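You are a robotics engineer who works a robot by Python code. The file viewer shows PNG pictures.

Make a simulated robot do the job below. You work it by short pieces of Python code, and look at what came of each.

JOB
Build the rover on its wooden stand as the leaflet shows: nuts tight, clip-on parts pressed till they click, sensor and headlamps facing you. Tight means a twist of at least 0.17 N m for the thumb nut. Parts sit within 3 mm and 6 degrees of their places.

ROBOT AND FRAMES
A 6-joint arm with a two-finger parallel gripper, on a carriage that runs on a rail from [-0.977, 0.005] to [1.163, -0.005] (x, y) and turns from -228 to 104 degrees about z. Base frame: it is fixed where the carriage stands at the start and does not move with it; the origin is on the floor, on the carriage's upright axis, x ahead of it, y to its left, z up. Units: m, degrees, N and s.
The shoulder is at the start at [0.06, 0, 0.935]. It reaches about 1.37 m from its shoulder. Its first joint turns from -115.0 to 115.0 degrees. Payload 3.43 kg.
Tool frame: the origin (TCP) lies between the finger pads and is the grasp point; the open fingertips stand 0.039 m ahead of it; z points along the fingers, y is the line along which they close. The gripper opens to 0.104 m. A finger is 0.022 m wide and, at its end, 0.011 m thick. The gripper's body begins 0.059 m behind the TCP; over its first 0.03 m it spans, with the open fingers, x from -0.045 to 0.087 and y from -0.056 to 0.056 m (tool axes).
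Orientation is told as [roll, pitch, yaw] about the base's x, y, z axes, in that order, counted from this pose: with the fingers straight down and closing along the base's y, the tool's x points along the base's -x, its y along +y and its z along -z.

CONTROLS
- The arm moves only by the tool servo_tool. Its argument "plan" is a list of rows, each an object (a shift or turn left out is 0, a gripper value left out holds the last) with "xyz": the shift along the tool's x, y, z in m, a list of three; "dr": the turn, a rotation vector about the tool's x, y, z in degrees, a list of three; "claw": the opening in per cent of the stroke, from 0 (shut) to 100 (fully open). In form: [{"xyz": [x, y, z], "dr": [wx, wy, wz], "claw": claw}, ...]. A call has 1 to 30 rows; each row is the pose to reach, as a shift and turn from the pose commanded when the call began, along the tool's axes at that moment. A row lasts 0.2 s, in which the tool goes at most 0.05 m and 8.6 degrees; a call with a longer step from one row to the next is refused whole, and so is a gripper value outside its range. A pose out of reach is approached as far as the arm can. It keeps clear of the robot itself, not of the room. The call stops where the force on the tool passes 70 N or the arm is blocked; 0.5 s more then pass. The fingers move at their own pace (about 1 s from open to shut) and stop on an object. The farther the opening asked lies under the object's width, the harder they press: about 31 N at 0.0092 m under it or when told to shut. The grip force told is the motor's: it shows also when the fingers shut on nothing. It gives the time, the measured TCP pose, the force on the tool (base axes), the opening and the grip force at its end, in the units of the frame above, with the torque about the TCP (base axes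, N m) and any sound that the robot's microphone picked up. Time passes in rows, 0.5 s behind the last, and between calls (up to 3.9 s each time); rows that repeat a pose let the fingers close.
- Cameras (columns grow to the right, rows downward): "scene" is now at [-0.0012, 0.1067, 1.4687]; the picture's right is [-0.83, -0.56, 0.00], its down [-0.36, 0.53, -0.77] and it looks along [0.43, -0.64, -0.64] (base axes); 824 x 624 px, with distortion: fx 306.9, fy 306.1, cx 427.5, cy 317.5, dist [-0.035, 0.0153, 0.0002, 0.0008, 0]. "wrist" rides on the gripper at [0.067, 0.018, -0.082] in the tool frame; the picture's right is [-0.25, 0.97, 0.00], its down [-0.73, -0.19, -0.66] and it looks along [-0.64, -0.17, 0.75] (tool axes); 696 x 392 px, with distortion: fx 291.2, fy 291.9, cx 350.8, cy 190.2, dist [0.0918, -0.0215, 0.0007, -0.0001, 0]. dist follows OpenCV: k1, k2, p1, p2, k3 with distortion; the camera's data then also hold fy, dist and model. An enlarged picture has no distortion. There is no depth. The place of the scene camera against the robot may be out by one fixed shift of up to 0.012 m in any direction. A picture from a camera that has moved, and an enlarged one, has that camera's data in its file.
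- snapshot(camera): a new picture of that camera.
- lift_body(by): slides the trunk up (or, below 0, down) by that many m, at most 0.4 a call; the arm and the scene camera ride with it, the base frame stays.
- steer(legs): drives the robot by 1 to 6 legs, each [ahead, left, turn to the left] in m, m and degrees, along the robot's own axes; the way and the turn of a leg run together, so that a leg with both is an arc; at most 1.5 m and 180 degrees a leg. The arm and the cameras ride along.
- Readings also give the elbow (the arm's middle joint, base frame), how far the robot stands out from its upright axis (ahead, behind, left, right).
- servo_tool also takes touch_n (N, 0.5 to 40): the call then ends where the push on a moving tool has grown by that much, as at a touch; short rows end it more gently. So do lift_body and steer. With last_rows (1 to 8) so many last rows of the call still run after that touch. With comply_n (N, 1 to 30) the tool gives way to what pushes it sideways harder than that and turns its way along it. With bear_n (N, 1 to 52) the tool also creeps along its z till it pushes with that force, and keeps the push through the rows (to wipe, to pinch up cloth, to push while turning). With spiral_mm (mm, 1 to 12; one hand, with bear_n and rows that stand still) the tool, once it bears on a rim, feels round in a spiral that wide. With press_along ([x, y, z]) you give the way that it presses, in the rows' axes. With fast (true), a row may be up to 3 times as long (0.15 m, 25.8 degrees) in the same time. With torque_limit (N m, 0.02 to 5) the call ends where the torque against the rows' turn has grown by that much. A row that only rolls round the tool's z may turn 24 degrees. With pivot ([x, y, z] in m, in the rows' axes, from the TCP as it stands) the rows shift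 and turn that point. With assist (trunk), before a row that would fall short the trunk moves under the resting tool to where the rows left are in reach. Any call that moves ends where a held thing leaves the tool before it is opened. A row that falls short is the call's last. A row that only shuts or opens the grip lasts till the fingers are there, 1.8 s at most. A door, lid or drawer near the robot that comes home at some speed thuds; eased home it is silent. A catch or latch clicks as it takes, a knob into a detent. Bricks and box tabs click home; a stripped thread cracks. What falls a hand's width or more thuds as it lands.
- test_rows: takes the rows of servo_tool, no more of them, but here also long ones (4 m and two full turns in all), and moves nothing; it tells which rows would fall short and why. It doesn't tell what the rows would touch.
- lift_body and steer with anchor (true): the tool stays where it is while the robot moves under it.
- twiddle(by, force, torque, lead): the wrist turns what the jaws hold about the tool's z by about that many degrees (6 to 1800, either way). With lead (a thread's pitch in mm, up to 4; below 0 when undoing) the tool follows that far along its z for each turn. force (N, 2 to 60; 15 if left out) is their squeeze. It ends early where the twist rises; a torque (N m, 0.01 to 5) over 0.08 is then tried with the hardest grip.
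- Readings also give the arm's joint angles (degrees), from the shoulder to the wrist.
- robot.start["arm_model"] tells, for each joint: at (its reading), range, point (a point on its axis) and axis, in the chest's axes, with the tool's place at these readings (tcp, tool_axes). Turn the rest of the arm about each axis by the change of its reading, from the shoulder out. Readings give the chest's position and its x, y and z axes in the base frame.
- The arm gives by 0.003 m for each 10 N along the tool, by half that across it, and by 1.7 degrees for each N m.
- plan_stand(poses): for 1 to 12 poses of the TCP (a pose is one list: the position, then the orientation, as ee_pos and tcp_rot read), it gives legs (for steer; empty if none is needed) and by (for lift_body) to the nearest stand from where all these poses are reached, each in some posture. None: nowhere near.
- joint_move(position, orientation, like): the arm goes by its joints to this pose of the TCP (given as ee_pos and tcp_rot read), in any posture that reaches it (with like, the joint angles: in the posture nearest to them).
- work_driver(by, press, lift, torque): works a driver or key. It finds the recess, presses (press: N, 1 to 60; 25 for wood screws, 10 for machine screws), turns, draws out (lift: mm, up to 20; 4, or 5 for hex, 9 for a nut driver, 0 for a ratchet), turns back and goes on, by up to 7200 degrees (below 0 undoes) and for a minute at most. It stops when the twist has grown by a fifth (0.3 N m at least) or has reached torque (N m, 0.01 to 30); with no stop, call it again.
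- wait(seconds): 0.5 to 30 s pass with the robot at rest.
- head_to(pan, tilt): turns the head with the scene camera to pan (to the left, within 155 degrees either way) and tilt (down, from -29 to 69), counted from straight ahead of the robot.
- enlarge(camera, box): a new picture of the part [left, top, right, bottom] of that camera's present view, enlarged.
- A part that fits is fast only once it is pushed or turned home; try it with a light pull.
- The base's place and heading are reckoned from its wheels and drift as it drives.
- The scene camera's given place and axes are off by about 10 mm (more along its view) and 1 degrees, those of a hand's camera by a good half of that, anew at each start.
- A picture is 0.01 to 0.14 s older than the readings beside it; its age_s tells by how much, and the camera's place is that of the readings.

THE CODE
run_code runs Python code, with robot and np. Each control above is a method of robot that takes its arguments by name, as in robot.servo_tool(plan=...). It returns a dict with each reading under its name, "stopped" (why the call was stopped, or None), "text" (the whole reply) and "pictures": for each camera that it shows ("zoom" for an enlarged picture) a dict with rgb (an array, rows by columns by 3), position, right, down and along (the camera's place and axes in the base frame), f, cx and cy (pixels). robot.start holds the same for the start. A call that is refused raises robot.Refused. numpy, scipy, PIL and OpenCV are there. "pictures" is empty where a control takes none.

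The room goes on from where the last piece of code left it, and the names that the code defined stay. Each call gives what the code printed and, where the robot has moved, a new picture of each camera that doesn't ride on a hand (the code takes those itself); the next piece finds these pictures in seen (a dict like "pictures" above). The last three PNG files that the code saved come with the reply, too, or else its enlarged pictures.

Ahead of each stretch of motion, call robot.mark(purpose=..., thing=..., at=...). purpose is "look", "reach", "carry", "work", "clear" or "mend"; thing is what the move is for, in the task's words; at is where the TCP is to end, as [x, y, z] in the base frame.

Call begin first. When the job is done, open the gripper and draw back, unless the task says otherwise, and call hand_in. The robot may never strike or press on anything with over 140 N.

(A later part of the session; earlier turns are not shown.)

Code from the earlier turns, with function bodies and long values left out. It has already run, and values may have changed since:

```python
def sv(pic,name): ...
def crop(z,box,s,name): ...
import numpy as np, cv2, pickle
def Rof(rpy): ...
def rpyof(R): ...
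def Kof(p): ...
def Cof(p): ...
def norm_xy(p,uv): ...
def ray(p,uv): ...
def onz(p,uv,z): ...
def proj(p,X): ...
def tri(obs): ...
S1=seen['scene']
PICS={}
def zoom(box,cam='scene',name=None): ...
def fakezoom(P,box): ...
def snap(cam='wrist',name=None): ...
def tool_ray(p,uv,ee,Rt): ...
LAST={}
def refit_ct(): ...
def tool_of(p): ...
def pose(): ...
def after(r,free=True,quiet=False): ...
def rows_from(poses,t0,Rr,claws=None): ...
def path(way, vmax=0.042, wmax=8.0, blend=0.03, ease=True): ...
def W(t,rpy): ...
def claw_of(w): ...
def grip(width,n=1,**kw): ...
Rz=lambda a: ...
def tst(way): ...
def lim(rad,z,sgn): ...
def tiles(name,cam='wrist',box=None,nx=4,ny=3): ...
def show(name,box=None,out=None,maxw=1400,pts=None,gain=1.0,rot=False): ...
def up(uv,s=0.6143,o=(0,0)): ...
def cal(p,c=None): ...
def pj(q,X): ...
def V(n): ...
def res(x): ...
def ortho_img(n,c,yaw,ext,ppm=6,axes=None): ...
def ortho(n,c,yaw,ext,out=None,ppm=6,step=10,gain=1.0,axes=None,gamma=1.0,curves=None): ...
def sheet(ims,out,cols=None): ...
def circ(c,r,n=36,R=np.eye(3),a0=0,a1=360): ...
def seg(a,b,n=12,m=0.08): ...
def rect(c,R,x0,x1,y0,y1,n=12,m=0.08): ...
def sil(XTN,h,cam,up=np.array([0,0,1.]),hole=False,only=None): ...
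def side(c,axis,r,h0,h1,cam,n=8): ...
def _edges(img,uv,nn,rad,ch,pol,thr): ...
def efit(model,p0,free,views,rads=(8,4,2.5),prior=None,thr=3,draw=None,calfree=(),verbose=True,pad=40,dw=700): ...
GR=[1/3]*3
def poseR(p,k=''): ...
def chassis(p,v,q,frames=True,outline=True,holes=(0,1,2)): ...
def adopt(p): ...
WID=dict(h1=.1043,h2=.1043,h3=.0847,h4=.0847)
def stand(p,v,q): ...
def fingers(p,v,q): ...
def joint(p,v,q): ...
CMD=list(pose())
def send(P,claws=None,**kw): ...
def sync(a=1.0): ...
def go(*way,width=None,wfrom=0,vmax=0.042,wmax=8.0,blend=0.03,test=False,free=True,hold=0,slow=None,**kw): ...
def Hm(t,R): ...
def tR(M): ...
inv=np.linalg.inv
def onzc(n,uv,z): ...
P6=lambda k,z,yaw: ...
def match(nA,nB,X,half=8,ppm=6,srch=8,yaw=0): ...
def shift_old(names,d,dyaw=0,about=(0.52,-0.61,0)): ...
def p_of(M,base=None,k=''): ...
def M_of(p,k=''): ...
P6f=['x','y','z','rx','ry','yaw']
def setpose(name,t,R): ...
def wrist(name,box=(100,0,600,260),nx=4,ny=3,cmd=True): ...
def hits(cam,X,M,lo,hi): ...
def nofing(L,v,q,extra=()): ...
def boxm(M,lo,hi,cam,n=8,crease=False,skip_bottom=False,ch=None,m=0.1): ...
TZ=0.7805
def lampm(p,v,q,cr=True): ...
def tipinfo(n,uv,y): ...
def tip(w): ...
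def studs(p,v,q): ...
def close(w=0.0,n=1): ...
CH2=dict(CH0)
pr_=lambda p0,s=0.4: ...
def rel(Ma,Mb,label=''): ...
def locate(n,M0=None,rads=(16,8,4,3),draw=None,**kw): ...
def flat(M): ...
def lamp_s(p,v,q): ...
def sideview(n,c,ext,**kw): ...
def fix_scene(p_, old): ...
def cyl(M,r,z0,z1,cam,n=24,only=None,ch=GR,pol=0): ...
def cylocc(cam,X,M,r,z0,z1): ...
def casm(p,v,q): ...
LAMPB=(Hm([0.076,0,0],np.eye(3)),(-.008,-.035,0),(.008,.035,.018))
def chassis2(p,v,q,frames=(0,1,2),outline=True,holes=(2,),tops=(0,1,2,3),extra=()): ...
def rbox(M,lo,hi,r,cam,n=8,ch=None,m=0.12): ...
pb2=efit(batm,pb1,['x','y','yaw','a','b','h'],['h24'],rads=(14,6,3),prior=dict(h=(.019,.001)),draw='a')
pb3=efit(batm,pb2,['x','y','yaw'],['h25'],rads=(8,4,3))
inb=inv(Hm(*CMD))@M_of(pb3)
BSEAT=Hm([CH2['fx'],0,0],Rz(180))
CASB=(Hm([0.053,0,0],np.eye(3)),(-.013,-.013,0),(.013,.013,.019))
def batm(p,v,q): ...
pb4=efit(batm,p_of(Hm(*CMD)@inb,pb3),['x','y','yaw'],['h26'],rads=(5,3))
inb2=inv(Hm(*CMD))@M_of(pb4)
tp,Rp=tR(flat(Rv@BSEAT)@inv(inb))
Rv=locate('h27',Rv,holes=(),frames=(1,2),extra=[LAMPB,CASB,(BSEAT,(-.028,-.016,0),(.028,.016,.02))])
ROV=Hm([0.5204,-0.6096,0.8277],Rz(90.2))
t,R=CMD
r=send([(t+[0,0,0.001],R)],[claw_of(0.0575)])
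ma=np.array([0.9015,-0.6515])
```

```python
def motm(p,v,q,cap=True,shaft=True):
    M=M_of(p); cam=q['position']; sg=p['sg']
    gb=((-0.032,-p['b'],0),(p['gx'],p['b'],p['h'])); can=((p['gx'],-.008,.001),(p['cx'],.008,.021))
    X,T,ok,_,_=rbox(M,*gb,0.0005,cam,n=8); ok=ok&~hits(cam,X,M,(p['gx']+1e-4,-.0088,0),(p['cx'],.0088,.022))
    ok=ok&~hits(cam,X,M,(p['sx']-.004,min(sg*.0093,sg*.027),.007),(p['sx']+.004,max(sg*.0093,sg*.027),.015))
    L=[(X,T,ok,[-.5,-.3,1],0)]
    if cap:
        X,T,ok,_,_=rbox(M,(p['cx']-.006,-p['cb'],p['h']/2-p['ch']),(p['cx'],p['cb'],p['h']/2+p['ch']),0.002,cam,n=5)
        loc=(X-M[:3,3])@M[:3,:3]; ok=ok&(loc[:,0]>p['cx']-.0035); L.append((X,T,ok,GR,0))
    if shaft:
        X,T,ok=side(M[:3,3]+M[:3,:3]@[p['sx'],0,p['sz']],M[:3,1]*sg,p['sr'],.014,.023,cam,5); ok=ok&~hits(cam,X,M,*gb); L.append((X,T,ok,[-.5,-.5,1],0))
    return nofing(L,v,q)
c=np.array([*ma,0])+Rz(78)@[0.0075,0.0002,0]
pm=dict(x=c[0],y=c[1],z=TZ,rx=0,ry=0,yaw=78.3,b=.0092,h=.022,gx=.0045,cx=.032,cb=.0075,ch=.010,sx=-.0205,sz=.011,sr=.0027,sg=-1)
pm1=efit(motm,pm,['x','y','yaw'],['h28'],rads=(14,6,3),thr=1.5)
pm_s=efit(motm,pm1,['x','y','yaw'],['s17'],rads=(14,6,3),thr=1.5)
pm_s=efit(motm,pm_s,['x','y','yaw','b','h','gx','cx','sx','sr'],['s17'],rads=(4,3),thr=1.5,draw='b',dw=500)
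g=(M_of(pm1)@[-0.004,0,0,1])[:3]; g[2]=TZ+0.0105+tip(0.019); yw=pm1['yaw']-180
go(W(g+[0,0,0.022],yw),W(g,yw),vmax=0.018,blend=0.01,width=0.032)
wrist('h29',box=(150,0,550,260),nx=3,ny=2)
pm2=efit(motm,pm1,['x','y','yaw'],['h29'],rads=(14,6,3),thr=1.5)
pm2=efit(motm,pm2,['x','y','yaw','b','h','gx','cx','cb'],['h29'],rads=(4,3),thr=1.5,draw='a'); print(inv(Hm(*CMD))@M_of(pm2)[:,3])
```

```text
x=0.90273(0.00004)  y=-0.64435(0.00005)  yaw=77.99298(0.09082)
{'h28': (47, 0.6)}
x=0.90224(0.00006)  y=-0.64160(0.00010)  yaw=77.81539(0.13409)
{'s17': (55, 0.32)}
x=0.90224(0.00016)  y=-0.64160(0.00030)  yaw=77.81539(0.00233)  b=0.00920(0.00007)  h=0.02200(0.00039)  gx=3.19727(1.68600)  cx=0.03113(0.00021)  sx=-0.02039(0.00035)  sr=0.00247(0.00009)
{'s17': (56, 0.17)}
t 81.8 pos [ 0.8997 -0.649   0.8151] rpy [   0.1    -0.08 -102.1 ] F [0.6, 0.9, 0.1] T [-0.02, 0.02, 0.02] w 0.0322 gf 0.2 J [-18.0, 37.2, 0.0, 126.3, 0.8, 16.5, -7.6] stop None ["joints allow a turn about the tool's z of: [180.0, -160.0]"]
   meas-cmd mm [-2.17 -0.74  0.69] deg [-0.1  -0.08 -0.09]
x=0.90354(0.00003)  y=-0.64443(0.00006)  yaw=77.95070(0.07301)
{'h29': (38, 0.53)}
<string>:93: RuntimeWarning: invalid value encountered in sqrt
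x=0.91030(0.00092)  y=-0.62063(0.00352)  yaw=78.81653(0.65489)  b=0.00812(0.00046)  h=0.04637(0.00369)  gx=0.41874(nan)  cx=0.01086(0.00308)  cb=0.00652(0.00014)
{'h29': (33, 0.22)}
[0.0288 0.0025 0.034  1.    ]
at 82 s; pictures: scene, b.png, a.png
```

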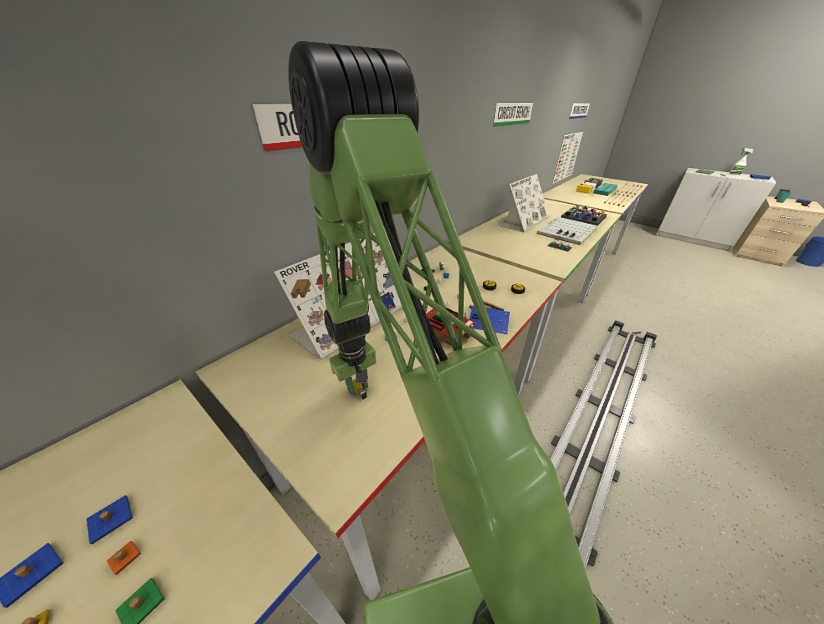

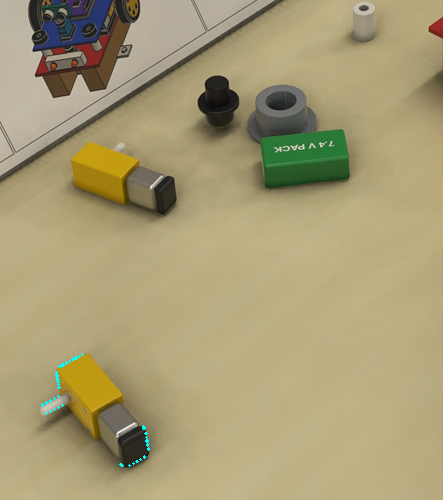

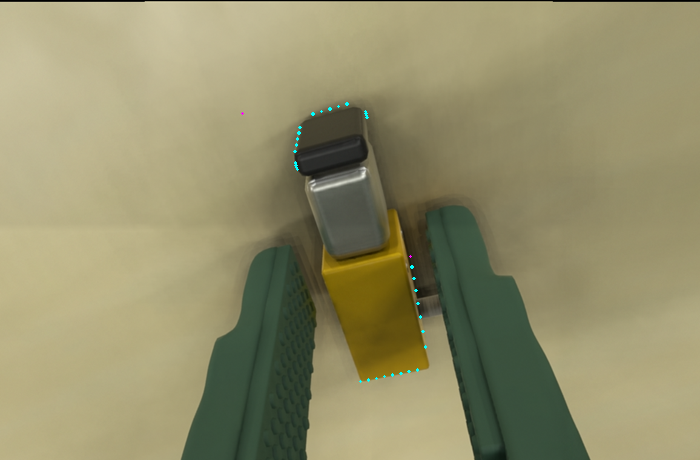

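```python
def motm_multi(p,v,q):
    d=dict(p); d.update({k:p[v+'.'+k] for k in('x','y','yaw')}); return motm(d,v,q)
p0=dict(pm); fr_=[]
for v,(x_,y_) in dict(s17=(.90224,-.6416),h28=(.90273,-.64435),h29=(.90354,-.64443)).items():
    p0.update({v+'.x':x_,v+'.y':y_,v+'.yaw':77.95}); fr_+=[v+'.x',v+'.y',v+'.yaw']
gm=['b','h','gx','cx','cb','ch','sx','sz','sr']
pmm=efit(motm_multi,p0,fr_+gm,['s17','h28','h29'],rads=(6,4,3),thr=1.5,prior={k:(pm[k],0.0007) for k in gm},draw='a',dw=500)
```

```text
s17.x=0.90202(0.00013)  s17.y=-0.64170(0.00026)  s17.yaw=78.16307(0.15109)  h28.x=0.90247(0.00008)  h28.y=-0.64444(0.00024)  h28.yaw=78.47537(0.07554)  h29.x=0.90347(0.00010)  h29.y=-0.64394(0.00029)  h29.yaw=78.43582(0.08545)  b=0.00925(0.00004)  h=0.02177(0.00032)  gx=0.00449(0.00049)  cx=0.03135(0.00022)  cb=0.00699(0.00005)  ch=0.01046(0.00027)  sx=-0.02036(0.00032)  sz=0.01079(0.00046)  sr=0.00266(0.00006)
{'s17': (56, 0.19), 'h28': (50, 0.19), 'h29': (48, 0.3)}
at 82 s; pictures: a.png
```

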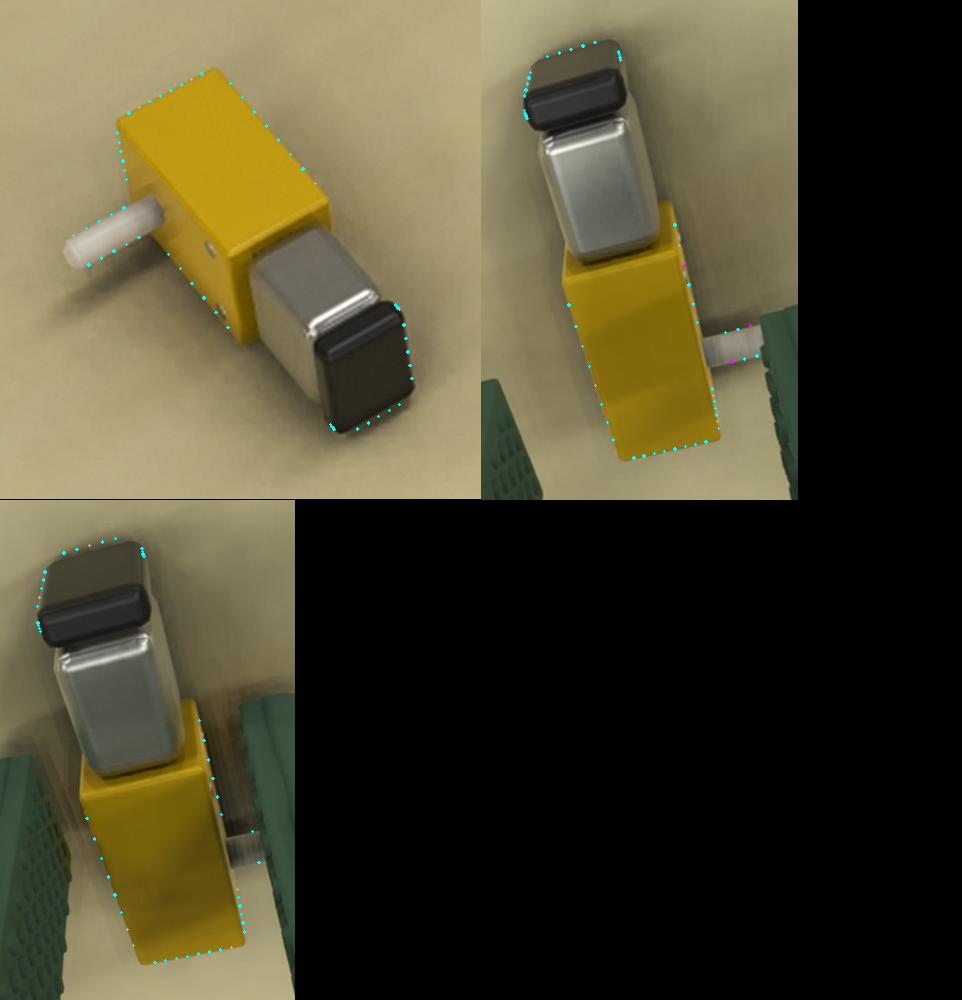

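```python
for k in gm: pm[k]=pmm[k]
pm.update({k:pmm['h29.'+k] for k in('x','y','yaw')})
close(0.007)
wrist('h30',box=(150,0,550,260),nx=3,ny=2)
pm3=efit(motm,pm,['x','y','yaw'],['h30'],rads=(10,5,3),thr=1.5); inm=inv(Hm(*CMD))@M_of(pm3); print(inm[:3,3],np.degrees(np.arctan2(inm[1,0],inm[0,0])))
def MSEAT(sg): return Hm([CH2['fx']+0.00033,sg*CH2['my'],0],np.eye(3))
tp,Rp=tR(ROV@MSEAT(-1)@inv(inm)); print(tp,rpyof(Rp))
robot.mark(purpose="carry",thing="motor",at=list(tp))
t,R=CMD
go(W(t+[-0.01,0,0.07],R),W(tp+[0.05,0,0.048],Rp),W(tp+[0,0,0.04],Rp),W(tp+[0,0,0.011],Rp),vmax=0.04)
wrist('h31',box=(50,0,650,290)); show('h31')
BATB=(BSEAT,(-.027,-.0145,0),(.027,.0145,.02))
def motb(M): return (inv(ROV)@M,(-.033,-.0105,0),(.033,.0105,.023))
Rv=locate('h31',ROV,holes=(),frames=(1,2),extra=[LAMPB,CASB,BATB,motb(Hm(*CMD)@inm)],draw='a')
pm4=efit(motm,p_of(Hm(*CMD)@inm,pm3),['x','y','yaw'],['h31'],rads=(5,3),thr=1.5); rel(inm,inv(Hm(*CMD))@M_of(pm4),'slip')
rel(Rv@MSEAT(-1),Hm(*CMD)@inm,'motor in seat')
```

```text
t 82.5 pos [ 0.8997 -0.649   0.8149] rpy [   0.1    -0.08 -102.09] F [0.6, 0.7, -0.3] T [0.0, -0.01, -0.02] w 0.019 gf 30.1 J [-18.0, 37.2, 0.0, 126.3, 0.7, 16.5, -7.6] stop None ['mean force: [-0.1, 0.23, -0.27]', "joints allow a turn about the tool's z of: [180.0, -160.0]"]
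x=0.90274(0.00004)  y=-0.64396(0.00006)  yaw=78.41116(0.08514)
{'h30': (28, 0.55)}
[ 0.0044 -0.0001  0.034 ] -0.41817808562382525
[ 0.5663 -0.6334  0.8617] [  0.       0.     -90.2182]
t 85.3 pos [ 0.5656 -0.6359  0.8728] rpy [  0.06  -0.33 -90.27] F [-0.6, 0.5, 0.2] T [0.01, -0.01, 0.02] w 0.019 gf 30.2 J [5.9, 40.4, 0.0, 103.3, 0.4, 36.1, -42.9] stop None ["joints allow a turn about the tool's z of: [210.0, -130.0]"]
   meas-cmd mm [-0.75 -2.51  0.09] deg [-0.33 -0.05 -0.05]
h31 scale 0.6264 box (0, 0, 2235, 1123) (1123, 2235, 3)
x=0.52167(0.00003)  y=-0.61025(0.00003)  z=0.82791(0.00006)  rx=0.02442(0.04653)  ry=-0.44241(0.03509)  yaw=90.29481(0.02421)
{'h31': (106, 0.19)}
x=0.56636(0.00003)  y=-0.62875(0.00006)  yaw=90.28963(0.07183)
{'h31': (22, 0.29)}
slip mm [ 0.23 -0.07  0.  ] deg [0.   0.   0.09]
motor in seat mm [ 0.67  1.3  10.96] deg [-0.02  0.44 -0.09]
at 85 s; pictures: scene, h31.png, a.png
```

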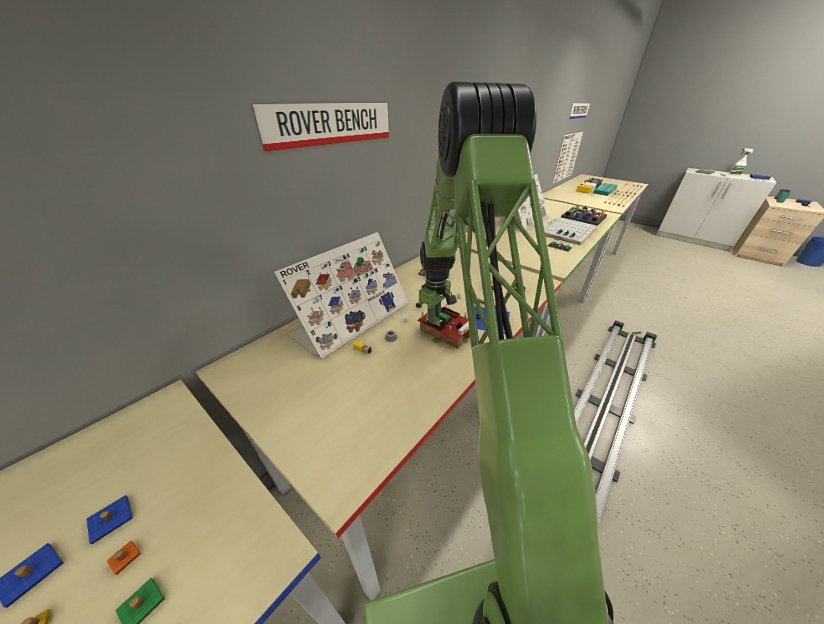

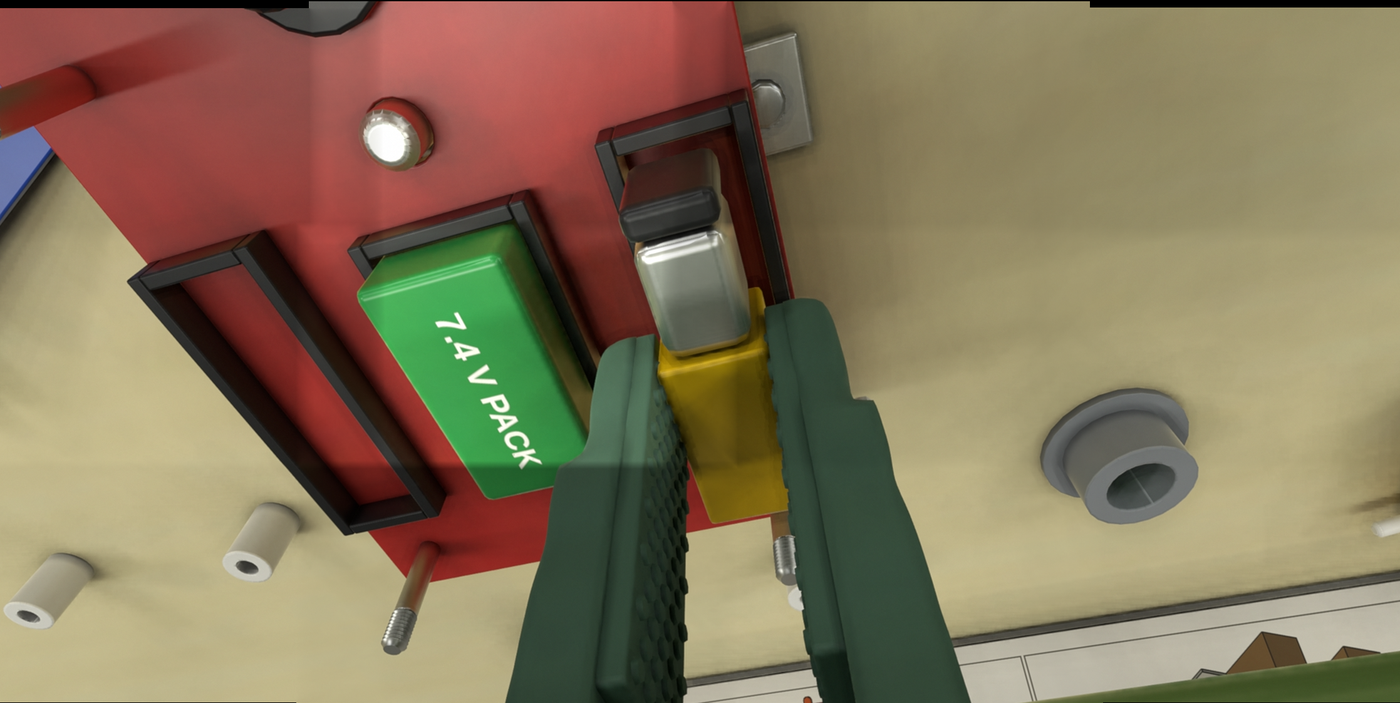

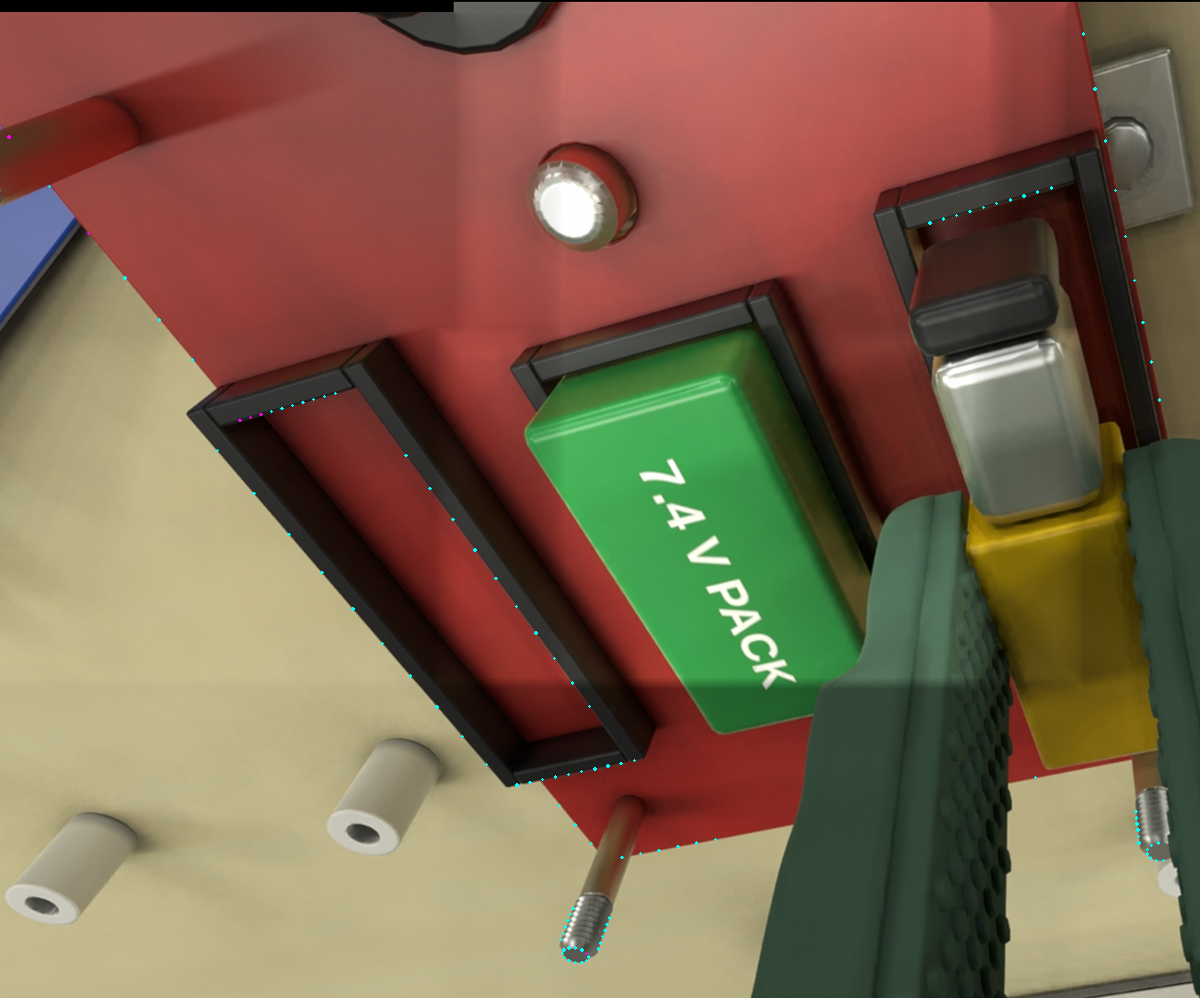

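```python
def align(name,seat,inhand,hover,tol,loc,tries=3,box=(50,0,650,290)):
    """correct from the last fit Rv, look again; repeat only while outside tol"""
    global Rv
    for i in range(tries):
        tp,Rp=tR(flat(Rv@seat)@inv(inhand)); go(W(tp+[0,0,hover],Rp),vmax=0.01)
        wrist(name,box=box); Rv=loc(name); D=rel(Rv@seat,Hm(*CMD)@inhand,'in seat')
        if np.hypot(D[0,3],D[1,3])<tol: return True
    return False
def press(seat,inhand,over=0.008,touch=18,v=0.0025,keep=True):
    tp,Rp=tR(flat(Rv@seat)@inv(inhand))
    if keep: tp[:2]=CMD[0][:2]+0.5*(tp[:2]-CMD[0][:2]); Rp=CMD[1]
    return go(W(tp+[0,0,-over],Rp),vmax=v,blend=0,touch_n=touch,free=False)
inm2=inm@Hm([0.0001,0,0],np.eye(3))
loc=lambda n:locate(n,Rv,holes=(),frames=(1,2),extra=[LAMPB,CASB,BATB,motb(Hm(*CMD)@inm2)])
ok=align('h32',MSEAT(-1),inm2,0.0092,0.0006,loc)
if ok:
    robot.mark(purpose="work",thing="motor",at=list(CMD[0]-[0,0,0.009]))
    r=press(MSEAT(-1),inm2)
    wrist('h33',box=(50,0,650,290)); Rv=loc('h33'); rel(Rv@MSEAT(-1),Hm(*CMD)@inm2,'motor in seat')
zoom([410,295,480,350],'scene','a')
```

```text
t 85.8 pos [ 0.5665 -0.634   0.8716] rpy [  0.01  -0.22 -90.2 ] F [0.1, 0.3, -0.1] T [-0.03, 0.01, 0.03] w 0.019 gf 30.8 J [5.8, 40.5, 0.0, 103.5, 0.4, 35.9, -42.9] stop None ["joints allow a turn about the tool's z of: [210.0, -130.0]"]
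   meas-cmd mm [-1.14  0.01  0.74] deg [-0.22 -0.01 -0.08]
x=0.52148(0.00002)  y=-0.61097(0.00003)  z=0.82825(0.00005)  rx=0.00034(0.03762)  ry=-0.46213(0.03676)  yaw=90.42190(0.02257)
{'h32': (110, 0.17)}
in seat mm [ 0.69 -0.15  8.84] deg [-0.    0.46 -0.13]
t 86.1 pos [ 0.5665 -0.634   0.8717] rpy [  0.02  -0.22 -90.2 ] F [0.3, 0.4, -0.1] T [-0.01, -0.04, 0.01] w 0.019 gf 30.9 J [5.8, 40.5, 0.0, 103.5, 0.4, 35.9, -42.9] stop None ["joints allow a turn about the tool's z of: [210.0, -130.0]"]
   meas-cmd mm [-1.    0.62  0.49] deg [-0.22 -0.02 -0.21]
x=0.52132(0.00002)  y=-0.61174(0.00003)  z=0.82870(0.00005)  rx=0.01708(0.03771)  ry=-0.47238(0.03776)  yaw=90.54885(0.02221)
{'h32': (110, 0.16)}
in seat mm [ 0.74 -0.12  8.76] deg [-0.02  0.47 -0.13]
t 86.6 pos [ 0.5668 -0.6367  0.8726] rpy [  0.02  -0.27 -89.74] F [0.7, -0.4, -1.7] T [-0.03, -0.01, 0.02] w 0.019 gf 30.8 J [5.8, 40.5, 0.0, 103.3, 0.4, 36.1, -43.3] stop None ["joints allow a turn about the tool's z of: [210.0, -130.0]"]
   meas-cmd mm [-0.64 -1.42  0.91] deg [-0.27 -0.02  0.13]
x=0.52159(0.00002)  y=-0.61084(0.00003)  z=0.82806(0.00005)  rx=0.03218(0.04146)  ry=-0.45722(0.03813)  yaw=90.25856(0.02248)
{'h32': (109, 0.18)}
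in seat mm [-0.58  0.18  9.85] deg [-0.03  0.46  0.29]
at 87 s; pictures: scene, a.png
```

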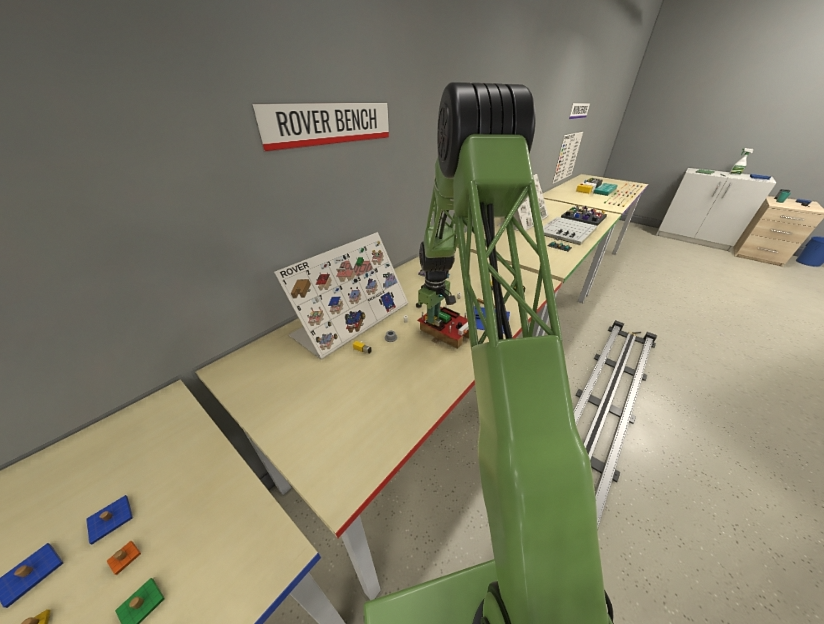

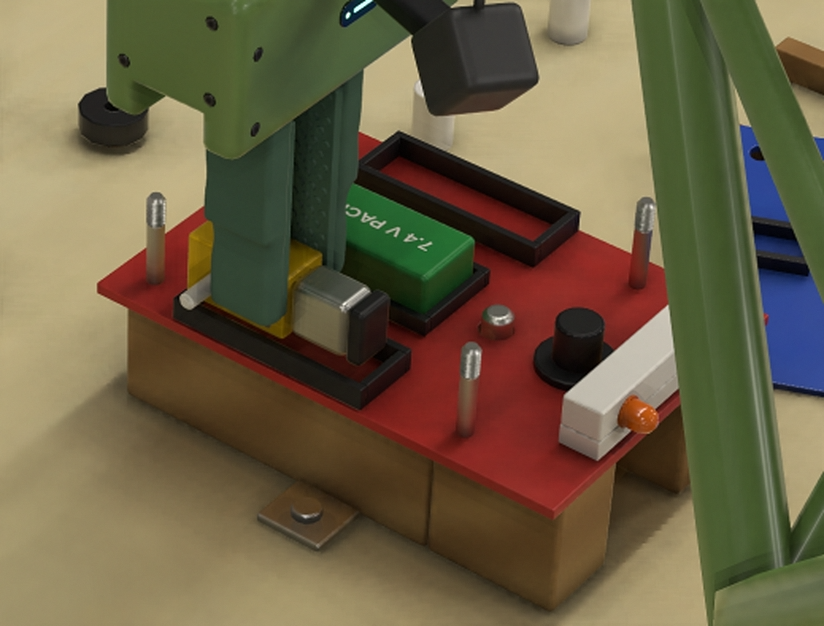

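```python
def down(d,touch=18,v=0.0025,shift=(0,0,0),**kw):
    t,R=CMD; return go(W(t+shift+np.array([0,0,-d]),R),vmax=v,blend=0,touch_n=touch,free=False,**kw)
robot.mark(purpose="work",thing="motor",at=list(CMD[0]-[0,0,0.0095]))
r=down(0.0185)
wrist('h33',box=(50,0,650,290)); Rv=loc('h33'); rel(Rv@MSEAT(-1),Hm(*CMD)@inm2,'motor in seat')
zoom([410,295,480,350],'scene','a')
```

```text
t 88.4 pos [ 0.5671 -0.6361  0.8686] rpy [ -0.05  -0.43 -89.69] F [-0.8, -0.1, -0.2] T [0.01, 0.0, -0.01] w 0.019 gf 30.4 J [5.8, 40.6, 0.0, 103.6, 0.6, 35.5, -43.5] stop stopped in row 7: the force on the tool changed by as much as was asked; the commanded pose now lies on the row's line, as far along as the tool got ["joints allow a turn about the tool's z of: [210.0, -130.0]", "stopped in row 7: the force on the tool changed by as much as was asked; the commanded pose now lies on the row's line, as far along as the tool got"]
   meas-cmd mm [-0.28 -0.77 15.42] deg [-0.43  0.05  0.18]
   cmd now [ 0.5674 -0.6353  0.8688]
x=0.52137(0.00002)  y=-0.61144(0.00003)  z=0.82768(0.00005)  rx=-0.02998(0.04023)  ry=-0.72804(0.03646)  yaw=90.08178(0.02344)
{'h33': (111, 0.17)}
motor in seat mm [ 0.17 -0.11  7.34] deg [0.03 0.73 0.47]
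at 88 s; pictures: scene, a.png
```

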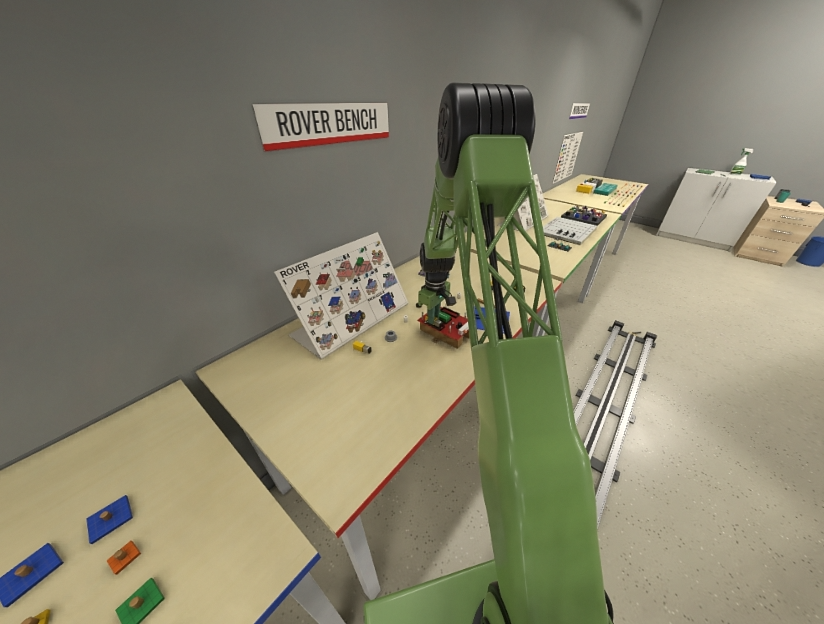

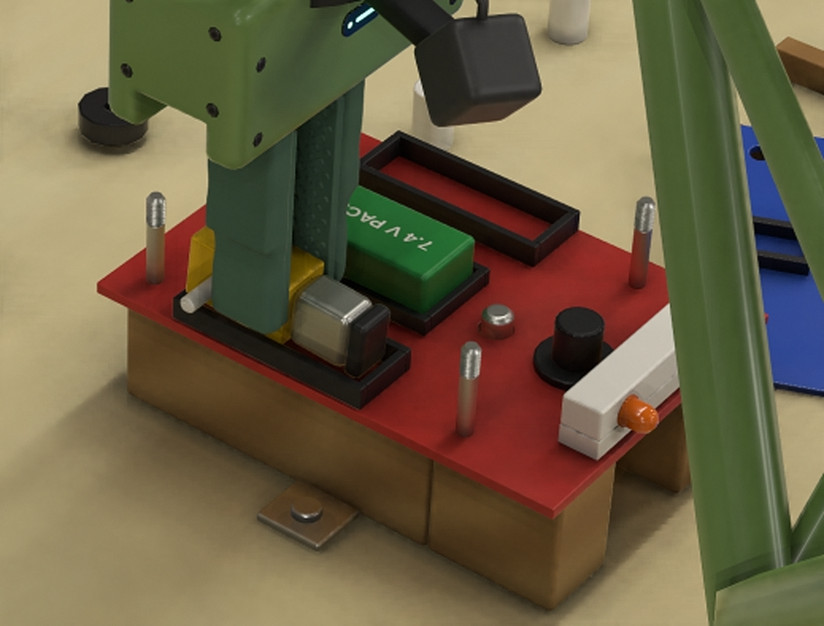

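```python
tiles('s33','scene',box=(410,295,485,350),nx=1,ny=1)
Rs=locate('s33',ROV,rads=(10,5,3),holes=(),frames=(1,2),tops=(0,1,3),extra=[LAMPB,CASB,BATB,motb(Hm(*CMD)@inm2)])
def rebase(n,Mfit,Mref):
    """copy of picture n, moved so that the chassis seen in it lies at Mref"""
    q=V(n); D=Mref@inv(Mfit); M=dict(PICS[n]); 
    M['position']=D[:3,:3]@np.array(M['position'])+D[:3,3]
    for k in('right','down','along'): M[k]=D[:3,:3]@np.array(M[k])
    PICS[n+'r']=M
    if n in WID: WID[n+'r']=WID[n]
    return n+'r'
I4=np.eye(4)
a=rebase('h33',Rv,I4); b=rebase('s33',Rs,I4)
Tr=inv(Rv)@Hm(*CMD)
def fbox(T,w):
    z=tip(w); return [(T,(-.012,w/2,-.06),(.012,w/2+.012,z+.001)),(T,(-.012,-w/2-.012,-.06),(.012,-w/2,z+.001))]
def mot2(p,v,q): return nofing(motm(p,v,q),'s33',q,fbox(Tr,.019) if v[0]=='s' else [])
p0=p_of(Tr@inm2,pm3); p0['ry']=5; p0['z']-=0.0015; p0['x']-=0.001
pm5=efit(mot2,p0,P6f,[a,b],rads=(14,8,4,3),thr=1.5,draw='a',dw=700)
rel(MSEAT(-1),M_of(pm5),'motor in seat')
```

```text
x=0.52070(0.00045)  y=-0.60903(0.00029)  z=0.82839(0.00040)  rx=0.08000(0.04690)  ry=-0.18535(0.04891)  yaw=89.95301(0.04192)
{'s33': (182, 0.16)}
x=-0.02137(0.00006)  y=-0.04577(0.00007)  z=0.00654(0.00008)  rx=0.13094(0.22451)  ry=4.96201(0.19699)  yaw=0.44236(0.08360)
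{'h33r': (26, 0.18), 's33r': (38, 0.36)}
motor in seat mm [-1.84  0.06  6.54] deg [0.11 4.96 0.44]
at 88 s; pictures: a.png
```

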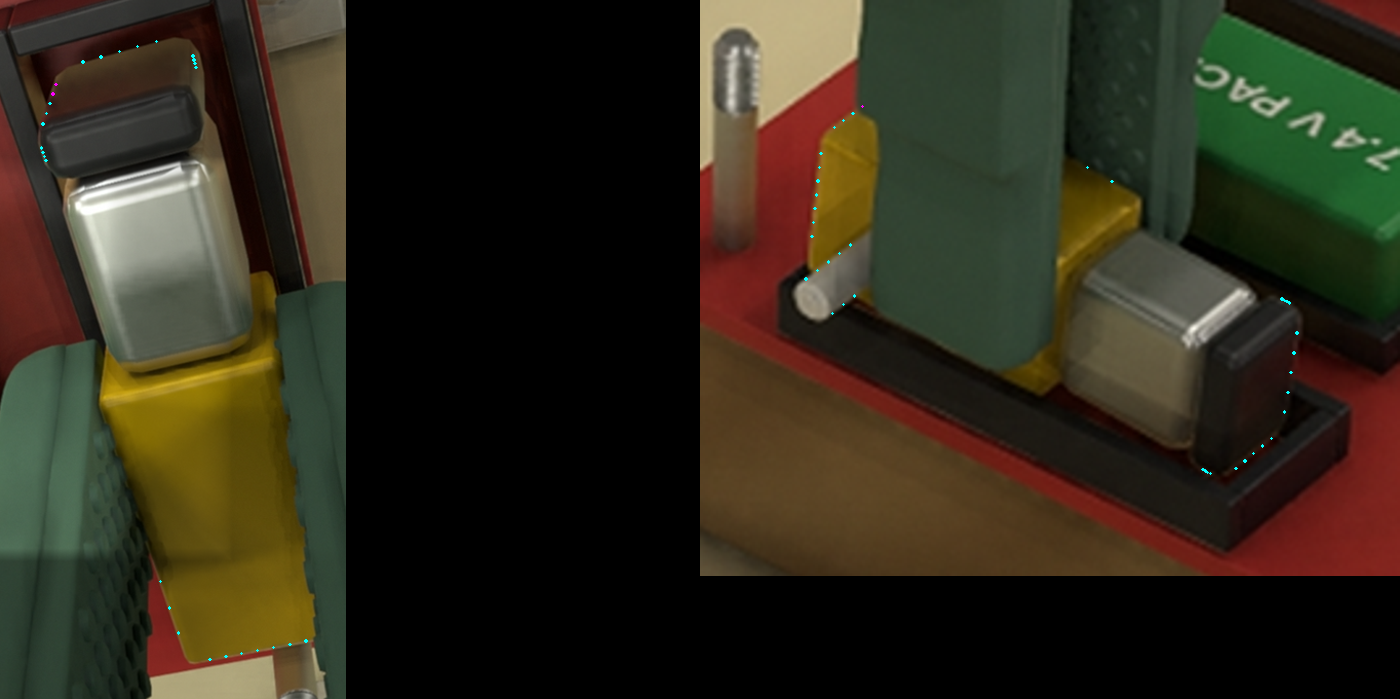

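```python
inm5=inv(Tr)@M_of(pm5); RvF=Rv
def toolat(Mrel,inh): return tR(RvF@Mrel@inv(inh))
w1=toolat(Hm([0.0028,0,0.0003],np.eye(3))@M_of(pm5),inm5)
w2=toolat(Hm([0.0005,0,0.0045],np.eye(3))@MSEAT(-1),inm5)
w3=toolat(Hm([0.0003,0,-0.007],np.eye(3))@MSEAT(-1),inm5)
robot.mark(purpose="mend",thing="motor",at=list(w3[0]+[0,0,0.007]))
r=go(w1,w2,w3,vmax=0.002,wmax=2,blend=0,touch_n=16,free=False)
def motcheck(sg,inh,tag,draw='a'):
    global Rv,Tr
    wrist('h'+tag,box=(50,0,650,290)); tiles('s'+tag,'scene',box=(410,295,485,350),nx=1,ny=1)
    ex=[LAMPB,CASB,BATB,motb(Hm(*CMD)@inh)]+([motb(ROV@MSEAT(-1))] if sg>0 else [])
    Rv=locate('h'+tag,Rv,holes=(),frames=(1,2),extra=ex); Rs=locate('s'+tag,ROV,rads=(10,5,3),holes=(),frames=(1,2),tops=(0,1,3),extra=ex)
    a=rebase('h'+tag,Rv,I4); b=rebase('s'+tag,Rs,I4); Tr=inv(Rv)@Hm(*CMD)
    p=efit(mot2,p_of(Tr@inh,pm3),P6f,[a,b],rads=(14,8,4,3),thr=1.5,draw=draw,dw=600); rel(MSEAT(sg),M_of(p),'motor in seat'); return p
pm6=motcheck(-1,inm5,'34')
```

```text
t 91.2 pos [ 0.5673 -0.637   0.8632] rpy [ -0.04   4.69 -90.25] F [-1.3, 0.3, 2.1] T [-0.07, 0.02, 0.02] w 0.019 gf 31.0 J [4.8, 41.8, 0.0, 101.6, -4.8, 40.2, -37.8] stop stopped in row 11: the force on the tool changed by as much as was asked; the commanded pose now lies on the row's line, as far along as the tool got ["joints allow a turn about the tool's z of: [210.0, -130.0]", "stopped in row 11: the force on the tool changed by as much as was asked; the commanded pose now lies on the row's line, as far along as the tool got"]
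   meas-cmd mm [-0.07 -0.97  8.31] deg [-0.28  0.13  0.06]
   cmd now [ 0.5674 -0.636   0.8626]
x=0.52100(0.00002)  y=-0.61057(0.00003)  z=0.82754(0.00005)  rx=-0.10892(0.04326)  ry=-0.51959(0.03949)  yaw=90.07255(0.02771)
{'h34': (98, 0.21)}
x=0.52090(0.00045)  y=-0.60875(0.00030)  z=0.82845(0.00041)  rx=0.08721(0.04678)  ry=-0.17342(0.05478)  yaw=89.96176(0.04219)
{'s34': (161, 0.16)}
x=-0.01942(0.00005)  y=-0.04706(0.00009)  z=0.00123(0.00010)  rx=-2.24849(0.27157)  ry=0.65149(0.22031)  yaw=0.18788(0.10951)
{'h34r': (28, 0.33), 's34r': (29, 0.46)}
motor in seat mm [ 0.11 -1.24  1.23] deg [-2.25  0.65  0.2 ]
at 91 s; pictures: scene, a.png
```

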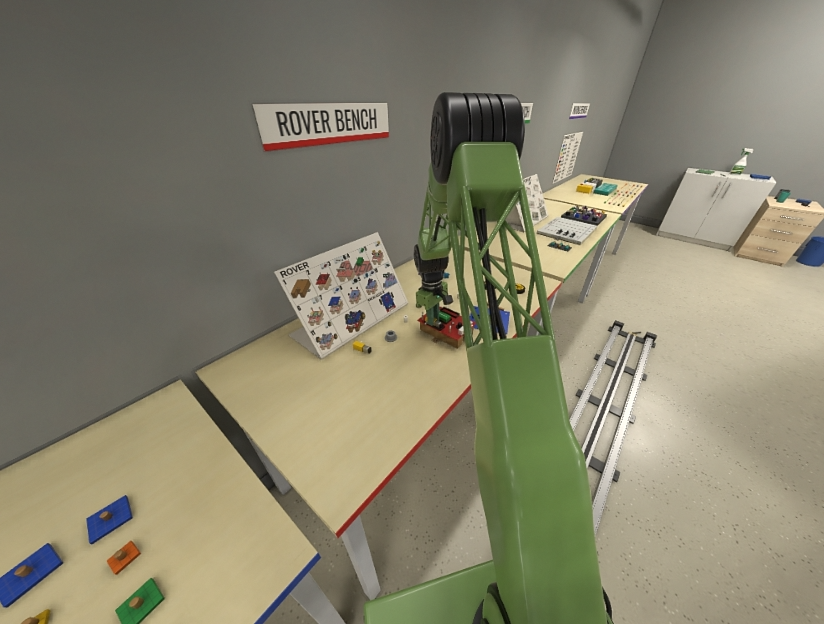

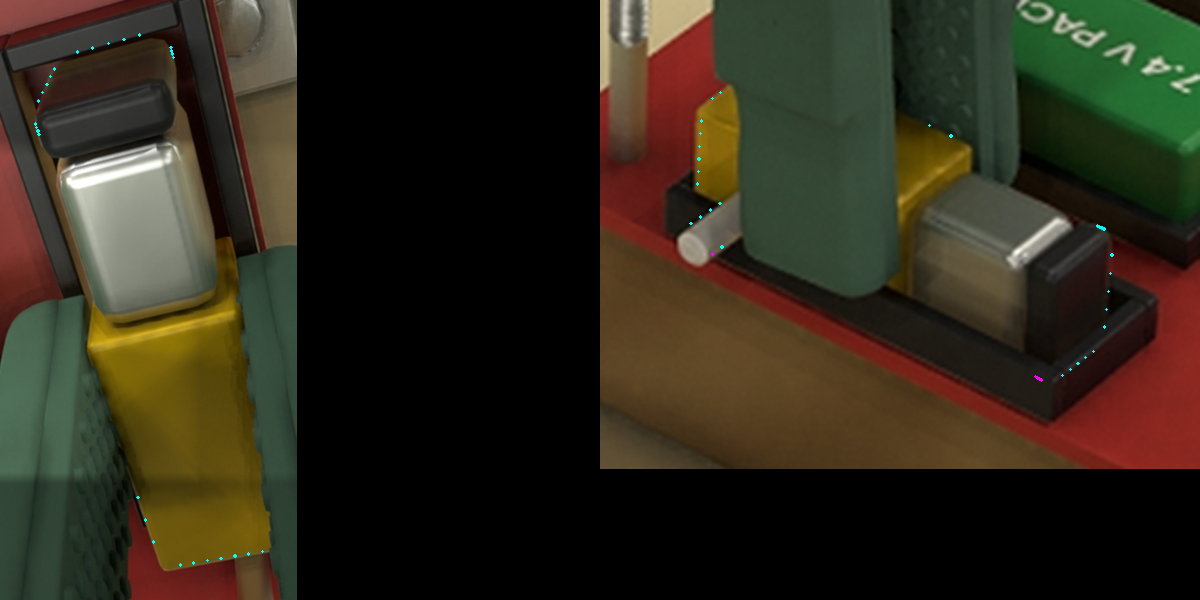

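```python
robot.mark(purpose="clear",thing="motor",at=list(CMD[0]+[0,0,0.045]))
t,R=CMD
r=send([(t+[0,0,0.001],R)],[claw_of(0.028)]); after(r,False)
go(W(t+[0,0,0.018],R),W(t+[0.004,0,0.045],-88),vmax=0.03)
WID['h35']=.028
def mot2(p,v,q):
    L=motm(p,v,q); L=nofing(L,'s33',q,fbox(Tr,LAST['grip_width']) if v[0]=='s' else [])
    sg=p['sg']; return nofing(L,'s33',q,[(I4,(CH2['fx']-CH2['ma'],sg*CH2['my']-CH2['mb'],-0.01),(CH2['fx']+CH2['ma'],sg*CH2['my']+CH2['mb'],CH2['mh']+.0005))])
pm6=motcheck(-1,inv(Hm(*CMD))@ROV@MSEAT(-1),'35')
```

```text
t 91.9 pos [ 0.5678 -0.6379  0.8638] rpy [  0.3    5.01 -90.22] F [0.0, -0.6, -0.2] T [0.0, -0.03, 0.01] w 0.0275 gf 0.0 J [4.8, 41.9, 0.0, 101.3, -4.6, 40.8, -38.0] stop None ["joints allow a turn about the tool's z of: [210.0, -130.0]"]
t 92.9 pos [ 0.5707 -0.6372  0.9075] rpy [  0.01   0.23 -87.88] F [0.1, -0.2, 0.6] T [0.0, 0.02, 0.01] w 0.0275 gf 0.1 J [5.5, 38.2, 0.0, 102.4, -0.1, 39.5, -44.5] stop None ["joints allow a turn about the tool's z of: [210.0, -120.0]"]
   meas-cmd mm [-0.65 -1.19 -0.08] deg [ 0.23 -0.01  0.12]
x=0.52107(0.00003)  y=-0.61132(0.00002)  z=0.82783(0.00004)  rx=-0.01626(0.04099)  ry=-0.05141(0.04588)  yaw=89.89653(0.03673)
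{'h35': (145, 0.16)}
x=0.52019(0.00041)  y=-0.60890(0.00027)  z=0.82773(0.00036)  rx=0.08852(0.04439)  ry=-0.17962(0.04706)  yaw=89.77661(0.04042)
{'s35': (173, 0.13)}
x=-0.02007(0.00009)  y=-0.04613(0.00014)  z=0.00059(0.00012)  rx=0.10387(0.42495)  ry=0.07393(0.28881)  yaw=-0.15887(0.08896)
{'h35r': (34, 0.25), 's35r': (34, 0.2)}
motor in seat mm [-0.53 -0.3   0.59] deg [ 0.1   0.07 -0.16]
at 93 s; pictures: scene, a.png
```

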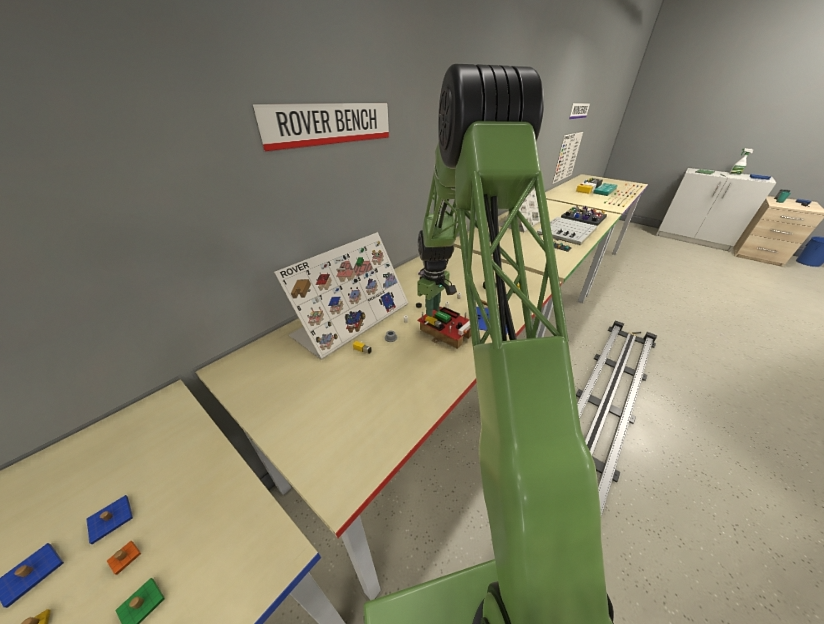

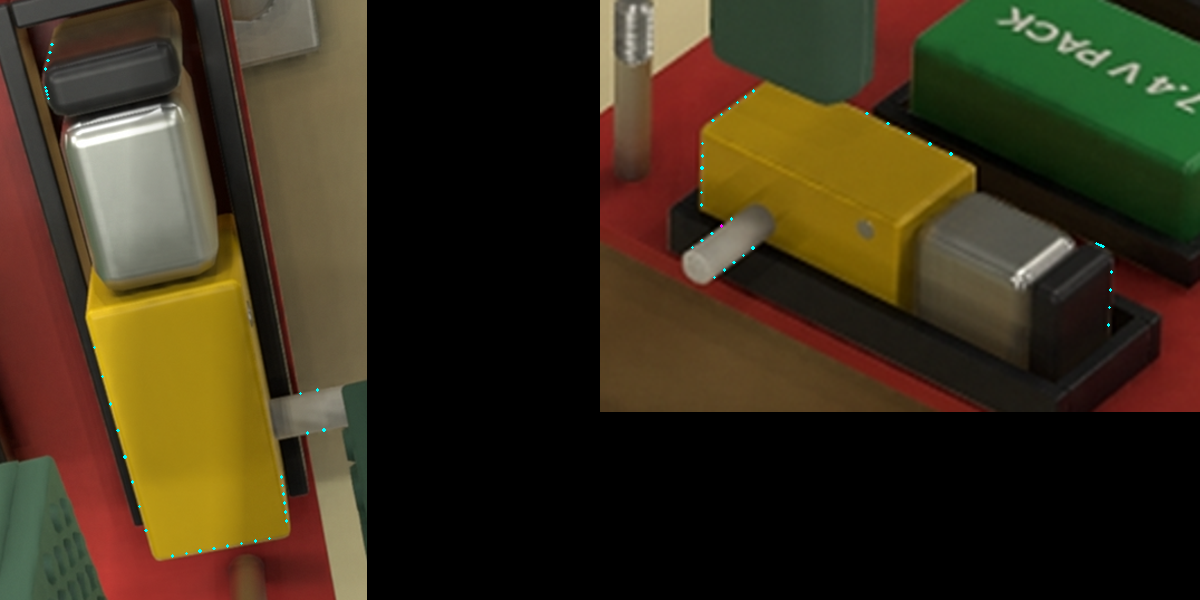

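```python
for uv in((20,745),(620,628),(1380,482)): print('bottom',onzc('h17',up(uv,1.0836),TZ))
Sn=robot.snapshot(camera='scene')['pictures']['scene']; Sn['cam']='scene'
def c2(P): 
    q=cal(dict(P,cam='scene')); return q
print('TL',tri([(c2(S1),(502,210)),(c2(Sn),(275,268))])); print('TR',tri([(c2(S1),(627,241)),(c2(Sn),(378,232))]))
print('BL',tri([(c2(S1),(477,287)),(c2(Sn),(320,358))]))
sheet([ortho(n,[0.777,-0.772,0.8025],103,(-50,50,-40,40),ppm=6,step=5) for n in('h17','s17')],'a')
```

```text
bottom [ 0.5112 -0.8372  0.7805]
bottom [ 0.6725 -0.8376  0.7805]
bottom [ 0.8344 -0.8386  0.7805]
TL (array([ 0.883 , -0.9839,  1.0494]), [0.0028364280181712768, 0.002836428018171162])
TR (array([ 0.4609, -0.989 ,  1.0423]), [0.003634786714837231, 0.0036347867148374706])
BL (array([ 0.8836, -0.8525,  0.7728]), [0.0016513738468296917, 0.0016513738468295588])
at 93 s; pictures: a.png
```

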